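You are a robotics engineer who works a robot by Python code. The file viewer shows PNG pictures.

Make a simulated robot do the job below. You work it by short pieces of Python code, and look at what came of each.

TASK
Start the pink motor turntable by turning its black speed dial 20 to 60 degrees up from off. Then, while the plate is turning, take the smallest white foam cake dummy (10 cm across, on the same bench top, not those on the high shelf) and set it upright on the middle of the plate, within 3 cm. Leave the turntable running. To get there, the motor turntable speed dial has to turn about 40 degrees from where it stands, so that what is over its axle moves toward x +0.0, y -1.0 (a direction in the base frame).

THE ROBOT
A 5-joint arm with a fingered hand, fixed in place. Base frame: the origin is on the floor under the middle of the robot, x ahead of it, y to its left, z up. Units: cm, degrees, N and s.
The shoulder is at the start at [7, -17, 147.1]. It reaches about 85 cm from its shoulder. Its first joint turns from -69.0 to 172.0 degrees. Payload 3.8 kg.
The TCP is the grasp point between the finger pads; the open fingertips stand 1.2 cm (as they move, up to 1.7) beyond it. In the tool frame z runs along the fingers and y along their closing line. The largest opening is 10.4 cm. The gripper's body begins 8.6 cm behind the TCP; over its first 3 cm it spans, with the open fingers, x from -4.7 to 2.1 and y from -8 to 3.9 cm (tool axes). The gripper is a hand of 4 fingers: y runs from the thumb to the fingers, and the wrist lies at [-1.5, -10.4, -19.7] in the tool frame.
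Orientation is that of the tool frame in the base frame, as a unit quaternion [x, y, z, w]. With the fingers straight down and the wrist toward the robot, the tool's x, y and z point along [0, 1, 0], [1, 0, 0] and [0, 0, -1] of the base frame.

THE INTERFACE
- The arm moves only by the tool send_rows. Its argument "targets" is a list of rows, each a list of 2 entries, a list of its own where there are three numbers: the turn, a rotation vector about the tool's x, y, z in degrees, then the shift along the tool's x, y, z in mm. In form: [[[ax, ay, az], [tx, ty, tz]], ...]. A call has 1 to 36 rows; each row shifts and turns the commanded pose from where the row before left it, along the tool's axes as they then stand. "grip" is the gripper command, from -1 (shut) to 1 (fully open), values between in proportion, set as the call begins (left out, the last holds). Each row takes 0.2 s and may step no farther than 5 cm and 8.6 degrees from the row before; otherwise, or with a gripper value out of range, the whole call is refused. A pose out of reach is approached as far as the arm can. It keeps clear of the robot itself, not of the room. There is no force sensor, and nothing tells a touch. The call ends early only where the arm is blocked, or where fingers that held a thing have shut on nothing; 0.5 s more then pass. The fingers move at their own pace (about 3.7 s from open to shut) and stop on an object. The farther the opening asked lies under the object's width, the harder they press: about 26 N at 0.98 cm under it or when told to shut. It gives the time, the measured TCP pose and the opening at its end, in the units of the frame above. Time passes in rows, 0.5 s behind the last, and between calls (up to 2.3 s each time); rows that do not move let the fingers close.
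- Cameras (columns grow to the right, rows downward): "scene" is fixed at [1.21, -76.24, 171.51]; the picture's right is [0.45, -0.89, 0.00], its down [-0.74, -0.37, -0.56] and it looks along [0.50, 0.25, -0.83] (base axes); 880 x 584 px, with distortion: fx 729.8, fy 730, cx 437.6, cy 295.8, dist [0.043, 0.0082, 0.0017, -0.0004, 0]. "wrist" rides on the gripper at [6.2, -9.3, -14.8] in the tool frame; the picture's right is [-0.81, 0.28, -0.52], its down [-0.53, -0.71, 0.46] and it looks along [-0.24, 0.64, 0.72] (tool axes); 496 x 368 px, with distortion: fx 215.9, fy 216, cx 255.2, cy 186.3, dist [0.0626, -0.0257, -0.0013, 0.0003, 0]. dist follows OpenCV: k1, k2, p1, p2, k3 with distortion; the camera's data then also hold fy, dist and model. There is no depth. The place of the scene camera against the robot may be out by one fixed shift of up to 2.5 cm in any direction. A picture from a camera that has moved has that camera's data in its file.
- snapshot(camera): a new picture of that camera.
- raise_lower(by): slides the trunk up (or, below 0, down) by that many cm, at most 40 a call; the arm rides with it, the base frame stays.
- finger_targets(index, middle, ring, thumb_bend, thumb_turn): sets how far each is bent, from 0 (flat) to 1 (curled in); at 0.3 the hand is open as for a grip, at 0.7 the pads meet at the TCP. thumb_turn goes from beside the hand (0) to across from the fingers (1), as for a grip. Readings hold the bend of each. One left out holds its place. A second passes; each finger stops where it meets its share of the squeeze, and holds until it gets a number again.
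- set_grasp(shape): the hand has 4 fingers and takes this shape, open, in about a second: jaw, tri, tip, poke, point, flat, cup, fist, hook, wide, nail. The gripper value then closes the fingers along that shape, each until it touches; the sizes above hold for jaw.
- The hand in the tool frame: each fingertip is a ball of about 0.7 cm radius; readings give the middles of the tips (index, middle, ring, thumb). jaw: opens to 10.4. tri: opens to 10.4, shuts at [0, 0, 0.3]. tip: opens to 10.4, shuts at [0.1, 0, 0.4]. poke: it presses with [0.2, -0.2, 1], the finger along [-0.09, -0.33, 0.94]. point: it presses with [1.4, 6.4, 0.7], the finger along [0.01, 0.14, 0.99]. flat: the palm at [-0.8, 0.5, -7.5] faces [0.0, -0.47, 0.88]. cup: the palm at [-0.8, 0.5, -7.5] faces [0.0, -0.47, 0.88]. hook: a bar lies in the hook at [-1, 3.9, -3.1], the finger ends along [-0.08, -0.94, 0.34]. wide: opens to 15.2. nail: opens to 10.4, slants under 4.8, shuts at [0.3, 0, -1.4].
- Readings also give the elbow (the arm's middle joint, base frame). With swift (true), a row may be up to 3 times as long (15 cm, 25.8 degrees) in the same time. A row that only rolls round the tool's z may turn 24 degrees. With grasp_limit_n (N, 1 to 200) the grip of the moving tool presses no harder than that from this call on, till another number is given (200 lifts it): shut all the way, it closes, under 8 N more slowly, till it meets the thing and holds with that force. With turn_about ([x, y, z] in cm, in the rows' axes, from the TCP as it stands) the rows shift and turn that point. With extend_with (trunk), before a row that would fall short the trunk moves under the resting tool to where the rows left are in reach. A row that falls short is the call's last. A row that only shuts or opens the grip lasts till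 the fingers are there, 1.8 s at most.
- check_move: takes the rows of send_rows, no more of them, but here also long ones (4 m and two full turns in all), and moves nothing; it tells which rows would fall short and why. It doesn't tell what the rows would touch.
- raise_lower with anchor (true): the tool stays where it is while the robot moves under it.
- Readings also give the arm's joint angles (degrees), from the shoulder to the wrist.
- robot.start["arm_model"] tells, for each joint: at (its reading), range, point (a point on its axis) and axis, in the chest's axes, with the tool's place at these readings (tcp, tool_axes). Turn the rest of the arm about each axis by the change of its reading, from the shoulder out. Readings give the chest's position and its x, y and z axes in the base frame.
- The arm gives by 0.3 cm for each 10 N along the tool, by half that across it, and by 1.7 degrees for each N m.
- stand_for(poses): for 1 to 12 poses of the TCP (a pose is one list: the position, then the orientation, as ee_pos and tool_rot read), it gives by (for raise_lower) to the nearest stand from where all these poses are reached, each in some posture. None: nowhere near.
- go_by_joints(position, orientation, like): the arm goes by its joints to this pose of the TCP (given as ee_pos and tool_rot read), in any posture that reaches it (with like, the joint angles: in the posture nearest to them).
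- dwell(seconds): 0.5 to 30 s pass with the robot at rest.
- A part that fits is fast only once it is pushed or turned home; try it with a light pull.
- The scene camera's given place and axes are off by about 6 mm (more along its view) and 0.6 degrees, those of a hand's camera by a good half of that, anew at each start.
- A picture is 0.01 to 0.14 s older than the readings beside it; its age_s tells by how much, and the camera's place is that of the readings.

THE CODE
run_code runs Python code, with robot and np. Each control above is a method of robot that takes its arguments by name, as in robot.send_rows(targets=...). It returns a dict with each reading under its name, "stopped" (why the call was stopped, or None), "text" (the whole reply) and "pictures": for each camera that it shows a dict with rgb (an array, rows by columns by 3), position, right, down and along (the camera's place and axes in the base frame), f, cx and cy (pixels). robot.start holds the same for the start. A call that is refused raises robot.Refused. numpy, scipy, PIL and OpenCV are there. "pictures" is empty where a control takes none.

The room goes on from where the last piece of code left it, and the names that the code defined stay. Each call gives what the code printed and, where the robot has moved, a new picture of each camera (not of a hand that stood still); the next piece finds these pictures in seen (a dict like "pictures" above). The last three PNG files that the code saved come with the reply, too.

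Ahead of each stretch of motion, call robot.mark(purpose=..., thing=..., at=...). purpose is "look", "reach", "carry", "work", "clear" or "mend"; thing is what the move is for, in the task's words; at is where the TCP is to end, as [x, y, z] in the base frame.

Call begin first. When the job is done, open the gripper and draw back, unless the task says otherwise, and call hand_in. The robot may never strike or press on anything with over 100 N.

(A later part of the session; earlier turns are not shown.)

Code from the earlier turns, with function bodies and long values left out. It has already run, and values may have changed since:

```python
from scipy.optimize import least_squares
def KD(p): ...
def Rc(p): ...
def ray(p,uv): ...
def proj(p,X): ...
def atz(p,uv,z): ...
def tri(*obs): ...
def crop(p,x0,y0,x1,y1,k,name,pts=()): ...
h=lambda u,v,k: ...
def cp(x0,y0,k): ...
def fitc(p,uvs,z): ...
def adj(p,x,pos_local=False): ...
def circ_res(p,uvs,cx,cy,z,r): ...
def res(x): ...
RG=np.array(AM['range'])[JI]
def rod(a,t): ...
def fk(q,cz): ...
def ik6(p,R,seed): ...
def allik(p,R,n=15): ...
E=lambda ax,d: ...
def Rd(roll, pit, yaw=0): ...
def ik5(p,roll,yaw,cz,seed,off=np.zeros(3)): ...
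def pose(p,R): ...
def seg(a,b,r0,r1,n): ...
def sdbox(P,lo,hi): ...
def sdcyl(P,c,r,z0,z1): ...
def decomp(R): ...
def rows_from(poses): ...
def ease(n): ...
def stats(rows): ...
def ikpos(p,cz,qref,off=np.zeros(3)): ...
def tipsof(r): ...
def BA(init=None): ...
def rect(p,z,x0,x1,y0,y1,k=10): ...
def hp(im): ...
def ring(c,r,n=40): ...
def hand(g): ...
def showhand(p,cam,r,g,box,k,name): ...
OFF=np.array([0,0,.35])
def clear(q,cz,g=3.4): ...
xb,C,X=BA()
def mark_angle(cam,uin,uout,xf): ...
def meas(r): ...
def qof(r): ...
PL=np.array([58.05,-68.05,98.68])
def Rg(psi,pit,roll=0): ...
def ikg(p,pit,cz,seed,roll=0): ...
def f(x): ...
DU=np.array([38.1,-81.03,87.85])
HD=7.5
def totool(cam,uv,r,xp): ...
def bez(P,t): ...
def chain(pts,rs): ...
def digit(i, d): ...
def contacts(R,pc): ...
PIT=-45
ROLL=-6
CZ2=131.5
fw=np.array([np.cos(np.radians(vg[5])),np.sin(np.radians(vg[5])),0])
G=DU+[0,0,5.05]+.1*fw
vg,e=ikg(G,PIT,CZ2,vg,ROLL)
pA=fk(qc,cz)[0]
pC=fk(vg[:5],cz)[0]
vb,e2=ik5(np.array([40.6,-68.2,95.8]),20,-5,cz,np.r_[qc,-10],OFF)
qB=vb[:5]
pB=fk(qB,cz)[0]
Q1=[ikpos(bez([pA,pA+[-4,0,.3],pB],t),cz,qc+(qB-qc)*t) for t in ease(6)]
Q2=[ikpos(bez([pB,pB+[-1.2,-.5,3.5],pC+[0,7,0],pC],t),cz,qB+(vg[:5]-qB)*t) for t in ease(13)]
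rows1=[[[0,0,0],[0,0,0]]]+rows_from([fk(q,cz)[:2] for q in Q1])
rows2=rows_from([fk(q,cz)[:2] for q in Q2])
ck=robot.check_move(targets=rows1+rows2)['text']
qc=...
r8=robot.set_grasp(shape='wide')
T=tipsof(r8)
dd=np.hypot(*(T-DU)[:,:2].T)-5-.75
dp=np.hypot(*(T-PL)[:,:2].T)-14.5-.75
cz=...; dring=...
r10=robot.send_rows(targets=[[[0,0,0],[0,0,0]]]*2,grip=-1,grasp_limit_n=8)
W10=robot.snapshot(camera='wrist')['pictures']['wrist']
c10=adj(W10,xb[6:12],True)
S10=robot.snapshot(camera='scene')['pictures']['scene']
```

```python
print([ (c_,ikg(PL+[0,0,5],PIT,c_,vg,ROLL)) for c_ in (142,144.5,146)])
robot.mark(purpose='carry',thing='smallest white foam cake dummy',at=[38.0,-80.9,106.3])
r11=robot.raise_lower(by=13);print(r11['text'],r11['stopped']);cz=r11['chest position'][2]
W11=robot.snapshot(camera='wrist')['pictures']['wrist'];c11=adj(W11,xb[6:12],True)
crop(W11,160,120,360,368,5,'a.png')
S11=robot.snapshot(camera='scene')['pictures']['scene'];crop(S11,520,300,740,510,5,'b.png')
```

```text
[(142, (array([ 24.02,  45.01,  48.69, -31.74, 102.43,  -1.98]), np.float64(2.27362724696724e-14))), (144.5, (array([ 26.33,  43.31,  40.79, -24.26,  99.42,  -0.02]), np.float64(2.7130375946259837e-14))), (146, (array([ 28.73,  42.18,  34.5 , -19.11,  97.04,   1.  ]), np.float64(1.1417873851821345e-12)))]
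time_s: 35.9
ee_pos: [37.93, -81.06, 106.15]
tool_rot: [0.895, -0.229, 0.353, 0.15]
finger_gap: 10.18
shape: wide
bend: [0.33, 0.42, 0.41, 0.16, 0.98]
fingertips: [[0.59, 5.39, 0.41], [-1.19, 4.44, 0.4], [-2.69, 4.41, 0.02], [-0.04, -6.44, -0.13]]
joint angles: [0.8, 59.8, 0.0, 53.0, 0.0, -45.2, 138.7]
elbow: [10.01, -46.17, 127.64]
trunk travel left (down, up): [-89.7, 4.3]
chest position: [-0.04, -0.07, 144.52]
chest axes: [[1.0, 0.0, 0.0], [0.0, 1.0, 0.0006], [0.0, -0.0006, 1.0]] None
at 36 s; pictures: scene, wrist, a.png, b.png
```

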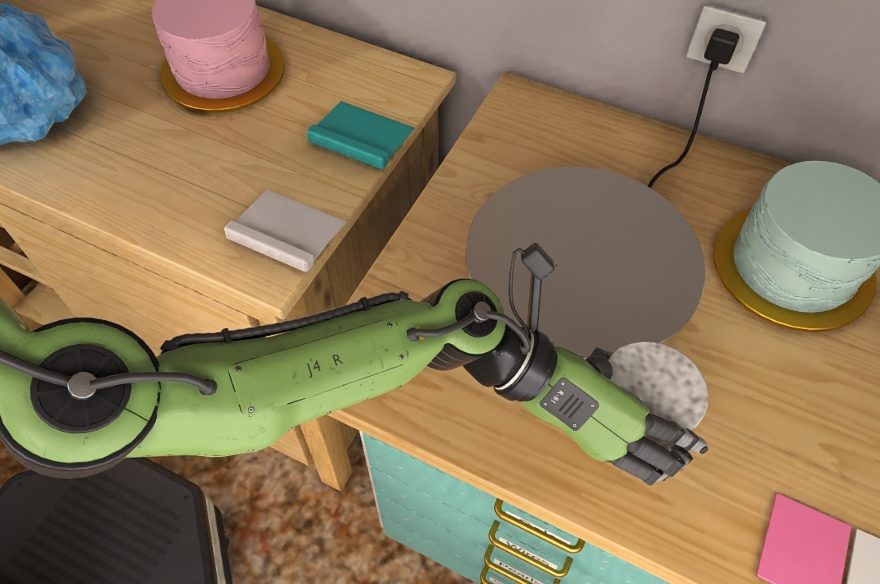

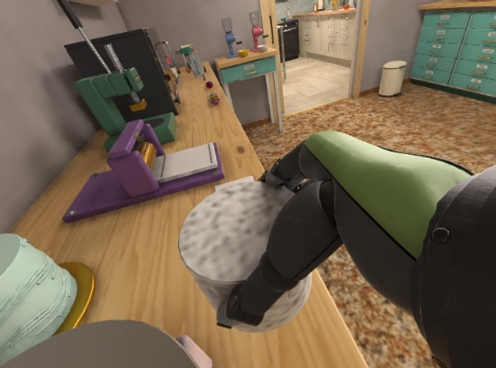

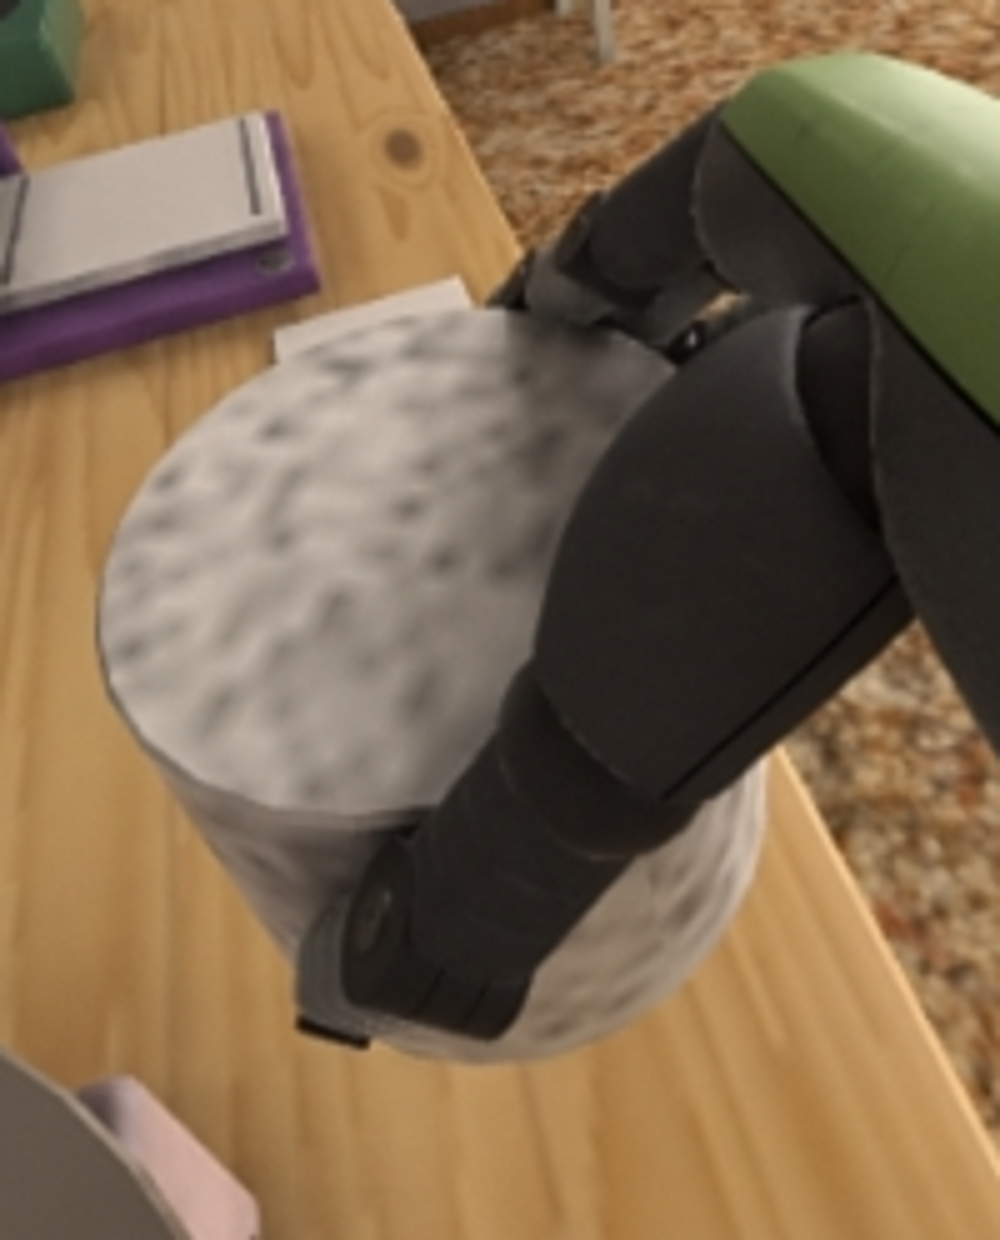

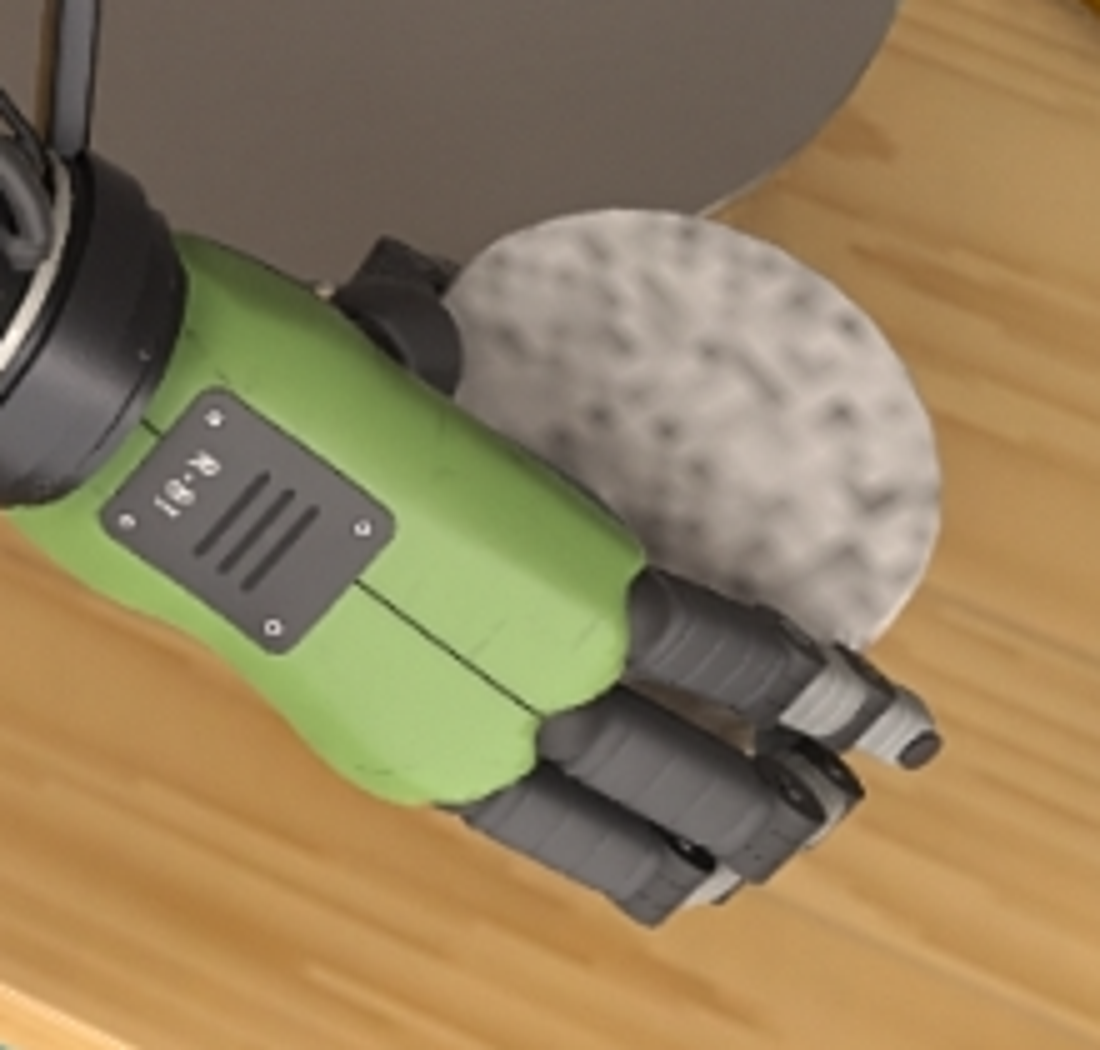

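```python
n5=cp(160,120,5);s5=cp(520,300,5)
def ringres(cam,uvs,c,n,r):
    out=[]
    for uv in uvs:
        o,d=ray(cam,uv);P=o+d*((c-o)@n)/(d@n);out.append(np.linalg.norm(P-c)-r)
    return np.array(out)
def fitdummy(obs,c0):
    def f(x):
        n=np.array([x[3],x[4],1.]);n/=np.linalg.norm(n)
        return np.concatenate([ringres(cam,uvs,x[:3]+n*hh,n,4.93) for cam,uvs,hh in obs])
    r=least_squares(f,np.r_[c0,0,0]);n=np.r_[r.x[3:],1];return r.x[:3],n/np.linalg.norm(n),np.abs(r.fun).max()
tW=[n5(*q) for q in [(672,366),(600,328),(490,309),(380,323),(275,366),(180,440),(120,530),(98,620),(115,705),(180,780),(290,818),(400,822)]]
bW=[n5(*q) for q in [(767,800),(750,880),(700,965),(620,1028),(520,1062),(430,1060)]]
tS=[s5(*q) for q in [(465,268),(530,226),(630,208),(740,228),(840,288),(910,380),(942,490),(925,575)]]
cD,nD,er=fitdummy([(c11,tW,HD),(c11,bW,0),(C['S0'],tS,HD)],DU+[0,0,13]);print(cD,np.degrees(nD[:2]),er)
pm,Rm=meas(r11);cT=Rm.T@(cD-pm);nT=Rm.T@nD;print(cT,nT)
# the same fit while it still stood on the bench
tW0=[n5(*q) for q in [(675,355),(600,316),(490,295),(380,310),(275,355),(180,428),(120,520),(99,605),(120,695),(190,762),(290,797),(400,800)]]
bW0=[n5(*q) for q in [(760,800),(742,875),(690,955),(610,1015),(510,1044),(420,1038)]]
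tS0=[cp(500,350,5)(*q) for q in [(455,300),(520,262),(605,247),(700,266),(790,325),(845,400),(869,490),(852,575)]]
c0_,n0_,er=fitdummy([(c10,tW0,HD),(c10,bW0,0),(C['S0'],tS0,HD)],DU);print(c0_,np.degrees(n0_[:2]),er)
def ikd(c,cz,seed):
    def f(q):
        P,R,_=fk(q,cz);return np.r_[P+R@cT-c,(R@nT)[:2]*30]
    r=least_squares(f,seed,bounds=(RG[:,0],RG[:,1]));return r.x,np.linalg.norm(r.fun)
q=qof(r11);Q=[q];end=PL+[0,0,1.3]
for t in ease(14)[1:]:
    q,e=ikd(bez([cD,cD+[4,2.5,2.5],end+[-2,-1.2,2.5],end],t),cz,q);Q.append(q);P,R,_=fk(q,cz);print(q.round(0),round(e,3),P+R@cT)
rows=rows_from([(pm,Rm)]+[fk(q,cz)[:2] for q in Q[1:]]);print(stats(rows));print(robot.check_move(targets=rows)['text'])
```

```text
[ 38.65 -80.35 100.67] [ 1.34 -1.13] 0.1207862400415518
[-3.59 -1.56  3.97] [ 0.72  0.11 -0.68]
[ 38.62 -80.57  87.91] [ 1.31 -0.61] 0.09119288709495788
[ -3.  61.  54. -39. 141.] 0.0 [ 39.21 -80.   100.98]
[ -2.  61.  55. -40. 140.] 0.0 [ 40.09 -79.44 101.32]
[ -1.  61.  56. -41. 138.] 0.0 [ 41.33 -78.66 101.66]
[  0.  60.  57. -41. 135.] 0.0 [ 42.91 -77.66 101.95]
[  2.  59.  58. -40. 132.] 0.0 [ 44.8  -76.46 102.14]
[  5.  57.  58. -38. 128.] 0.0 [ 46.9  -75.12 102.23]
[  8.  55.  57. -37. 123.] 0.0 [ 49.1  -73.71 102.2 ]
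[ 12.  53.  55. -35. 118.] 0.0 [ 51.25 -72.35 102.05]
[ 15.  51.  53. -33. 114.] 0.0 [ 53.22 -71.09 101.79]
[ 19.  49.  51. -31. 110.] 0.0 [ 54.89 -70.03 101.46]
[ 21.  47.  48. -29. 107.] 0.0 [ 56.2  -69.2  101.07]
[ 23.  46.  46. -28. 104.] 0.0 [ 57.14 -68.61 100.67]
[ 25.  45.  44. -26. 103.] 0.0 [ 57.73 -68.24 100.29]
[ 26.  45.  42. -25. 101.] 0.0 [ 58.05 -68.05  99.98]
(14, np.float64(5.7), np.float64(26.2))
every row is in reach
fingertips at the last pose, as now bent (base frame): [[58.3, -74.2, 106.4], [57.1, -73.3, 105.1], [55.7, -73.5, 104.2], [57.7, -62.4, 105.0]]
at 38 s; pictures: scene, wrist
```

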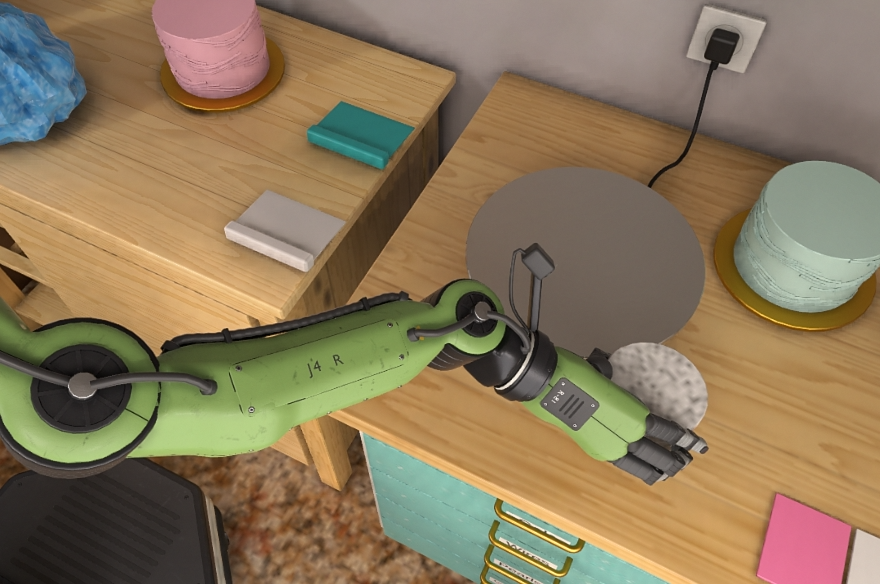

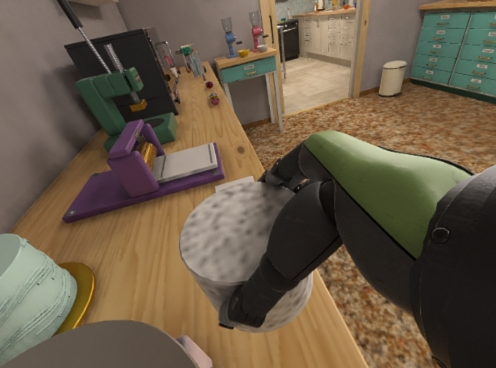

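```python
nT0=Rm.T@np.array([0,0,1.]);nT1=Rm.T@(nD-.7*np.r_[n0_[:2],0]);nT1/=np.linalg.norm(nT1)
q=qof(r11);Q=[q];end=PL+[0,0,1.2]
for t in ease(14)[1:]:
    nT=nT0+(nT1-nT0)*t
    q,e=ikd(bez([cD,cD+[4,2.5,2.5],end+[-2,-1.2,2.5],end],t),cz,q);Q.append(q)
rows=rows_from([(pm,Rm)]+[fk(q,cz)[:2] for q in Q[1:]]);print(stats(rows))
robot.mark(purpose='carry',thing='smallest white foam cake dummy',at=fk(q,cz)[0].round(1).tolist())
r12=robot.send_rows(targets=rows);print(r12['text'],r12['stopped'],fk(q,cz)[0]);qc=q.copy()
W12=robot.snapshot(camera='wrist')['pictures']['wrist'];c12=adj(W12,xb[6:12],True)
P,R=meas(r12);cN=P+R@cT;print(cN,R@nT)
crop(W12,160,120,360,368,5,'a.png',proj(c12,dring(cN)))
S12=robot.snapshot(camera='scene')['pictures']['scene'];crop(S12,480,140,700,350,5,'b.png',proj(C['S0'],dring(cN)))
```

```text
(14, np.float64(3.8), np.float64(26.3))
time_s: 41.5
ee_pos: [57.79, -68.78, 105.3]
tool_rot: [0.921, 0.015, 0.386, 0.056]
finger_gap: 10.17
shape: wide
bend: [0.33, 0.42, 0.41, 0.17, 0.98]
fingertips: [[0.59, 5.39, 0.41], [-1.19, 4.44, 0.4], [-2.69, 4.41, 0.02], [-0.04, -6.44, -0.13]]
joint angles: [26.1, 44.5, 0.0, 42.9, 0.0, -26.2, 100.3]
elbow: [20.49, -40.47, 123.9]
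joints allow a turn about the tool's z of: [0.0, -20.0]
trunk travel left (down, up): [-89.7, 4.3]
chest position: [-0.02, -0.03, 144.52]
chest axes: [[1.0, 0.0, -0.0002], [0.0, 1.0, 0.0003], [0.0002, -0.0003, 1.0]] None [ 57.72 -68.98 105.36]
[ 58.12 -67.85  99.82] [-0.  0.  1.]
at 42 s; pictures: scene, wrist, a.png, b.png
```

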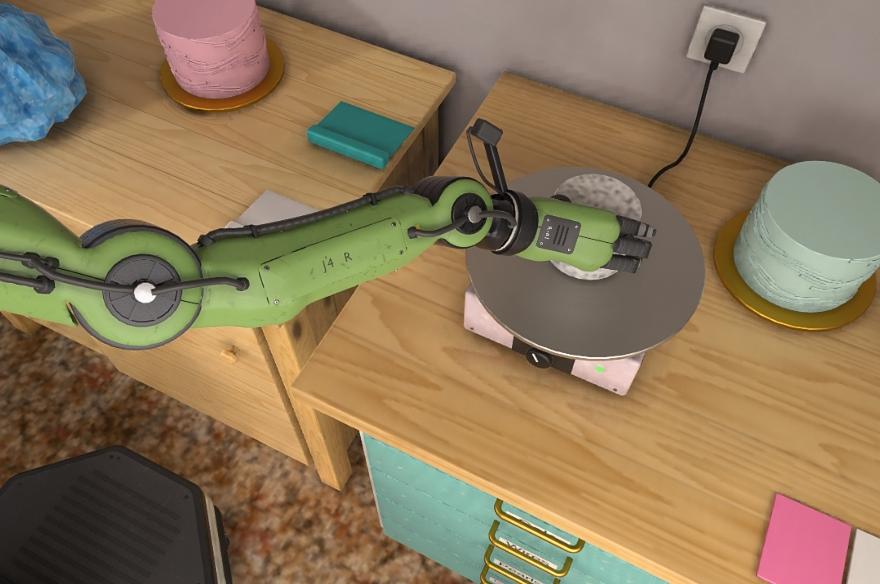

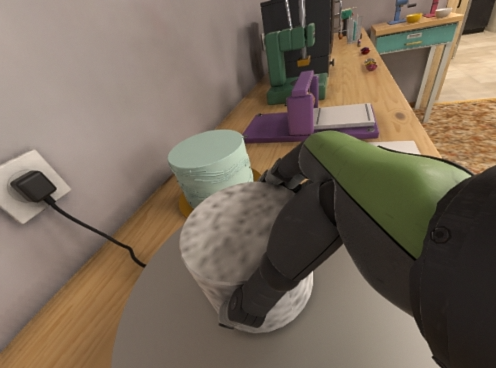

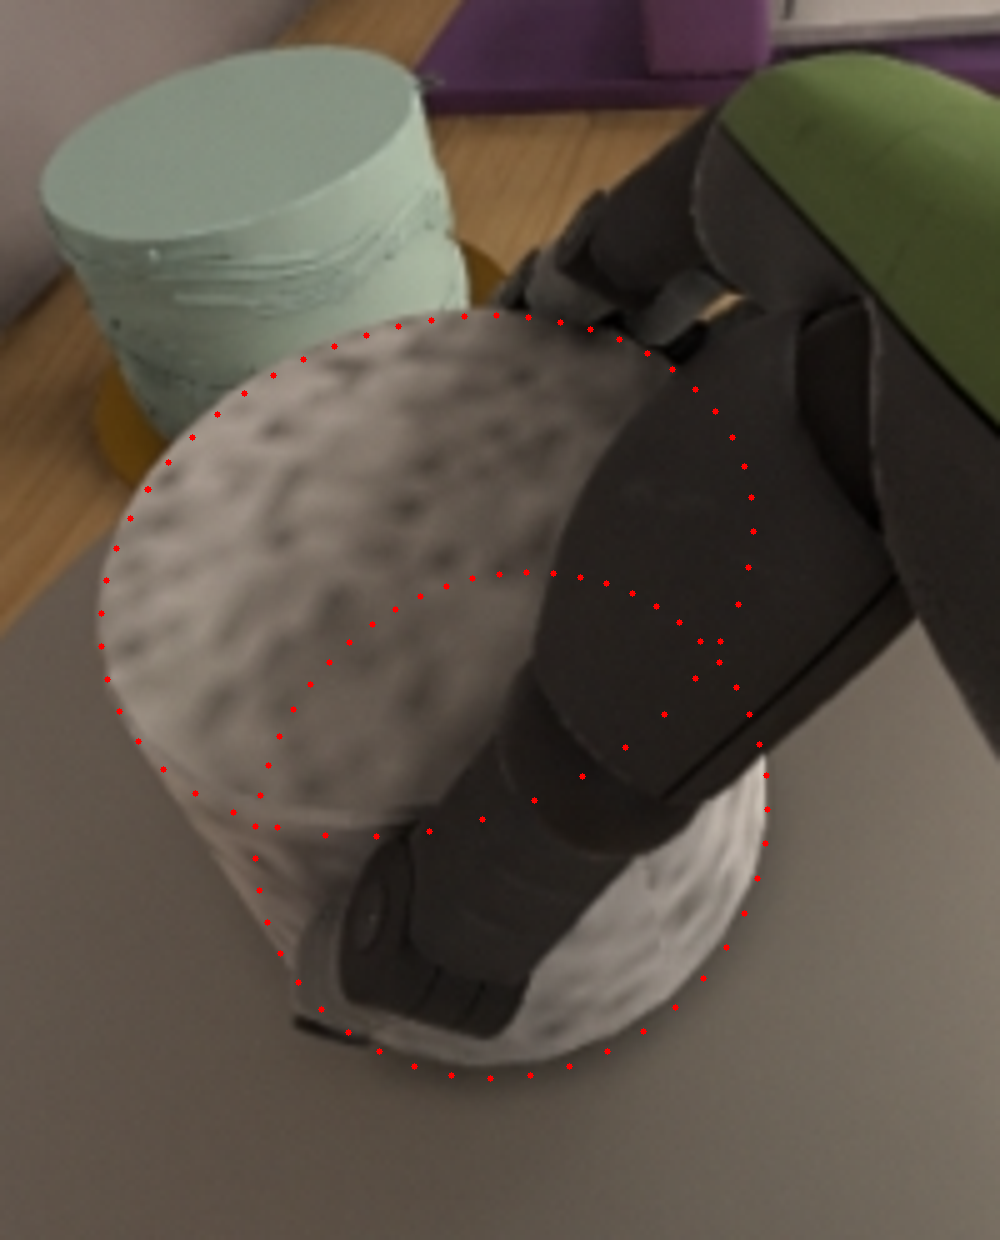

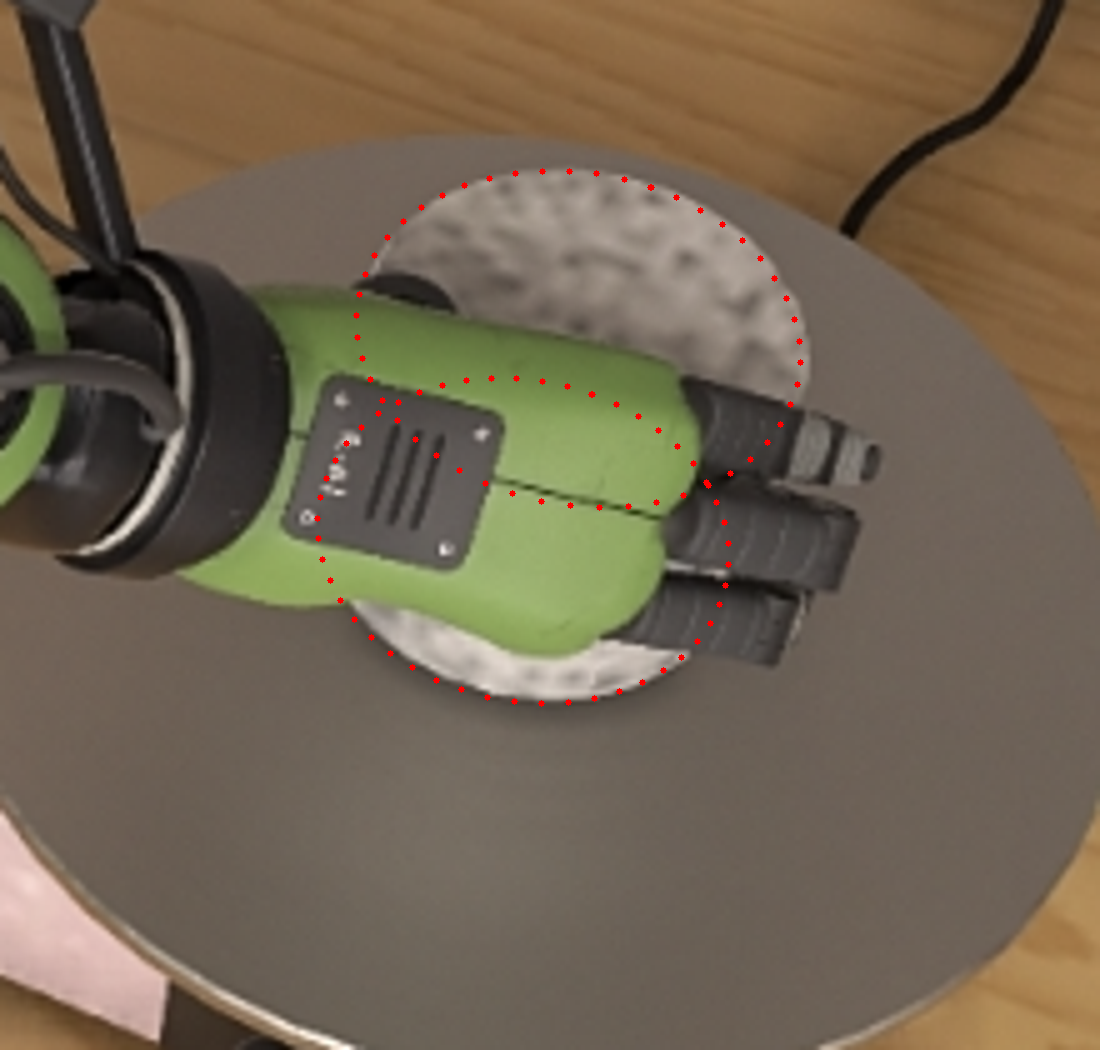

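```python
Pc,Rcm,_=fk(qc,cz);cC=Pc+Rcm@cT;delta=(PL+[0,0,.02])-cN;print(delta)
Qd=[qc]+[ikd(cC+delta*t,cz,qc)[0] for t in (.4,.75,1.)]
rowsD=rows_from([fk(q,cz)[:2] for q in Qd])
q=Qd[-1];Qu=[q];c1=cC+delta
for t in ease(12)[1:]:
    q,e=ikd(bez([c1,c1+[-3,1.2,6],c1+[-9,2,13],c1+[-17,7,16]],t),cz,q);Qu.append(q)
rowsU=[[[0,0,0],[0,0,0]]]+rows_from([fk(q,cz)[:2] for q in Qu]);print(stats(rowsD),stats(rowsU),q,e,fk(q,cz)[0])
ck=robot.check_move(targets=rowsD+rowsU)['text'];print(ck)
if ck.startswith('every') and stats(rowsU)[1]<8.5:
    robot.mark(purpose='carry',thing='smallest white foam cake dummy',at=fk(Qd[-1],cz)[0].round(1).tolist())
    r13=robot.send_rows(targets=rowsD);print(r13['ee_pos'],r13['finger_gap'],r13['stopped'])
    robot.mark(purpose='clear',thing='smallest white foam cake dummy',at=fk(q,cz)[0].round(1).tolist())
    r14=robot.send_rows(targets=rowsU,grip=1);print(r14['text'],r14['stopped']);qc=q.copy()
```

```text
[-0.07 -0.2  -1.12]
(3, np.float64(0.3), np.float64(4.5)) (13, np.float64(6.5), np.float64(27.1)) [   2.63   60.86  105.48 -113.13  145.53] 2.57070236933211e-14 [ 40.07 -61.64 120.24]
every row is in reach
fingertips at the last pose, as now bent (base frame): [[36.6, -65.5, 121.1], [36.4, -64.1, 119.8], [35.3, -63.2, 118.9], [44.7, -57.2, 119.7]]
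[57.66, -69.02, 104.41] 10.17 None
time_s: 49.1
ee_pos: [40.13, -61.62, 120.29]
tool_rot: [0.851, -0.351, 0.333, 0.204]
finger_gap: 15.17
shape: wide
bend: [0.14, 0.16, 0.13, 0.0, 1.0]
fingertips: [[0.64, 8.31, -1.38], [-1.07, 8.32, -1.28], [-2.66, 8.29, -1.71], [0.04, -8.3, -1.49]]
joint angles: [2.5, 61.0, 0.0, 105.8, 0.0, -113.0, 145.5]
elbow: [10.71, -46.68, 128.18]
joints allow a turn about the tool's z of: [0.0, 0.0]
trunk travel left (down, up): [-89.7, 4.3]
chest position: [-0.04, -0.02, 144.52]
chest axes: [[1.0, 0.0, 0.0], [0.0, 1.0, 0.0002], [0.0, -0.0002, 1.0]] None
at 49 s; pictures: scene, wrist
```

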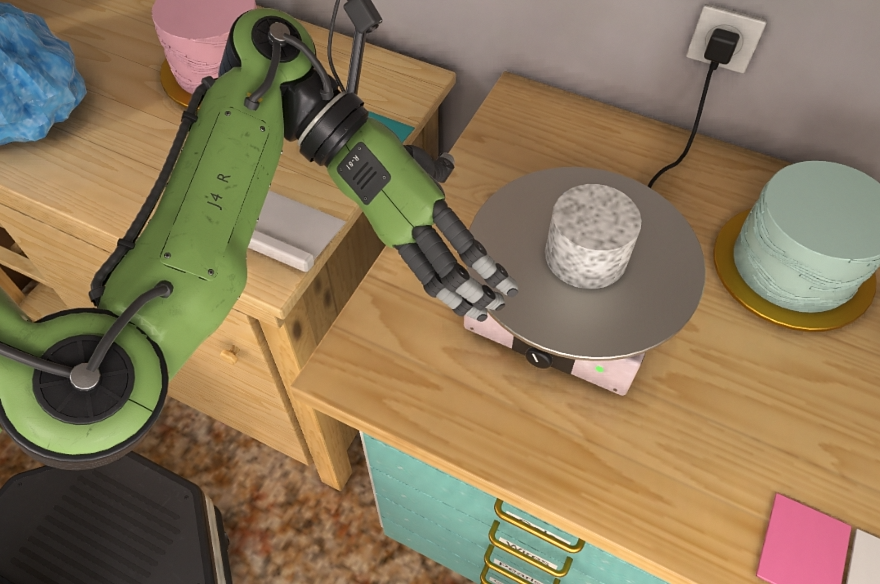

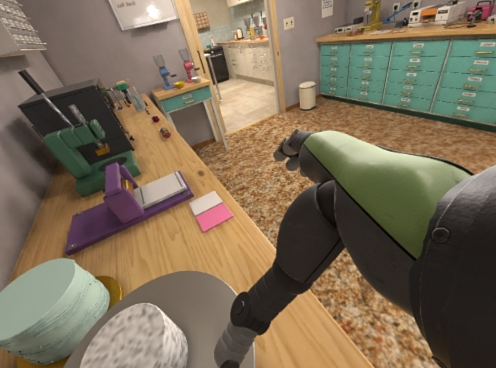

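```python
A=seen['scene'];B=robot.snapshot(camera='scene');print(B.get('time_s'));B=B['pictures']['scene']
crop(A,520,170,670,310,7,'a.png',proj(C['S0'],dring(PL)));crop(B,520,170,670,310,7,'b.png',proj(C['S0'],dring(PL)));crop(B,505,330,580,385,16,'c.png')
```

```text
None
at 51 s; pictures: a.png, b.png, c.png
```

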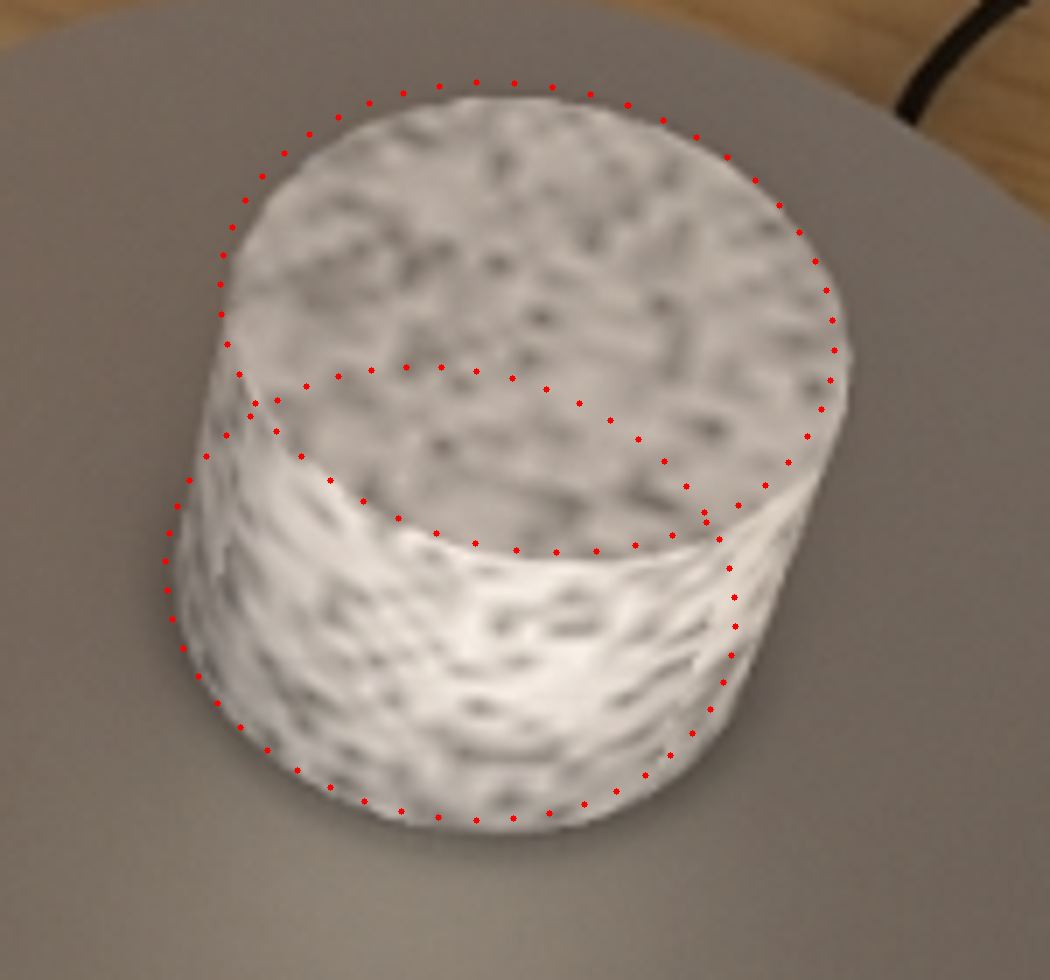

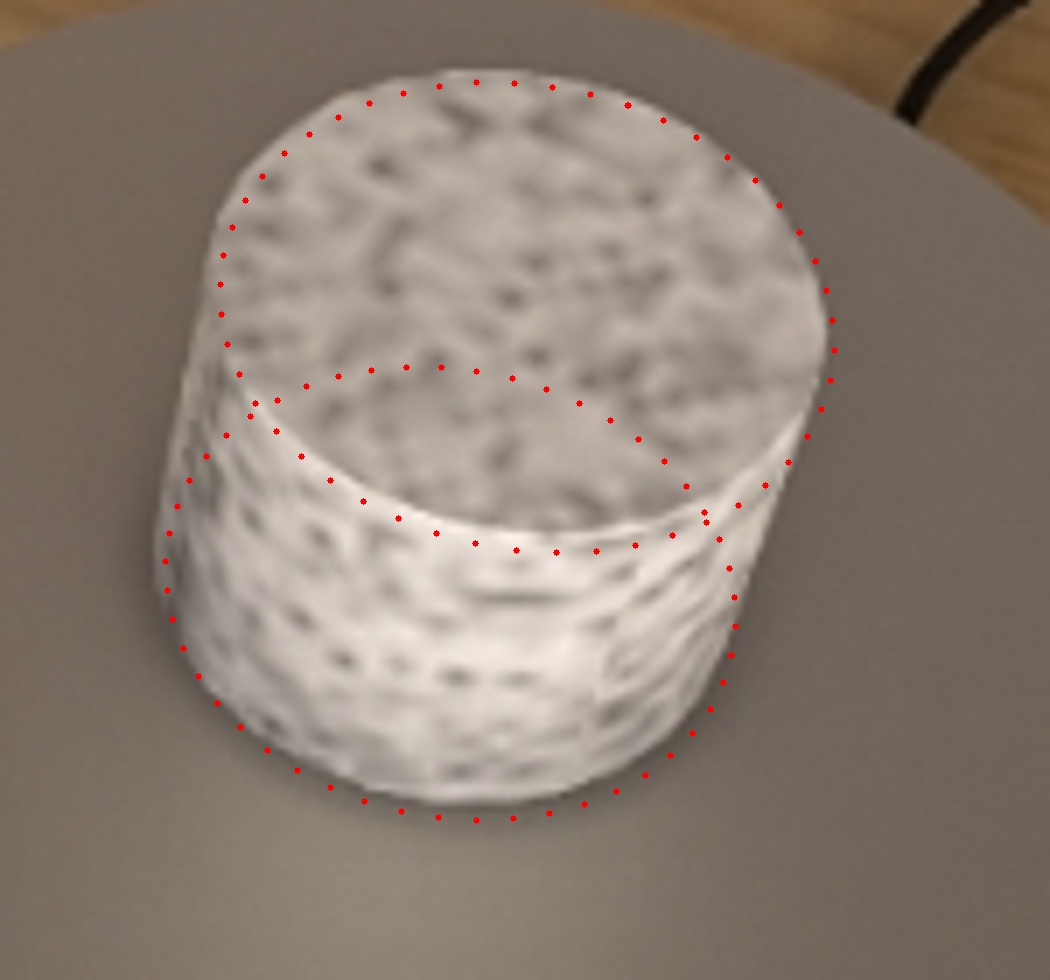

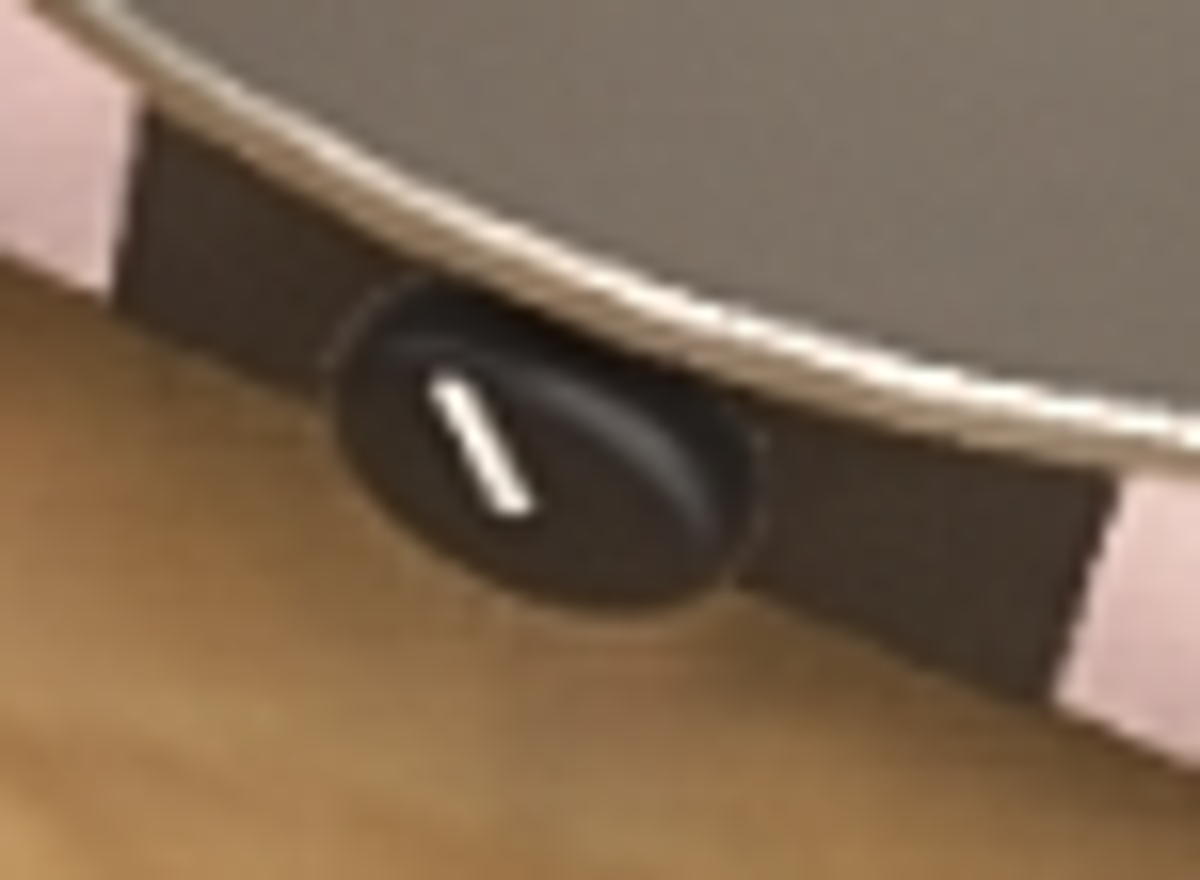

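Request:
hand_in()

```text
Handed in.
```

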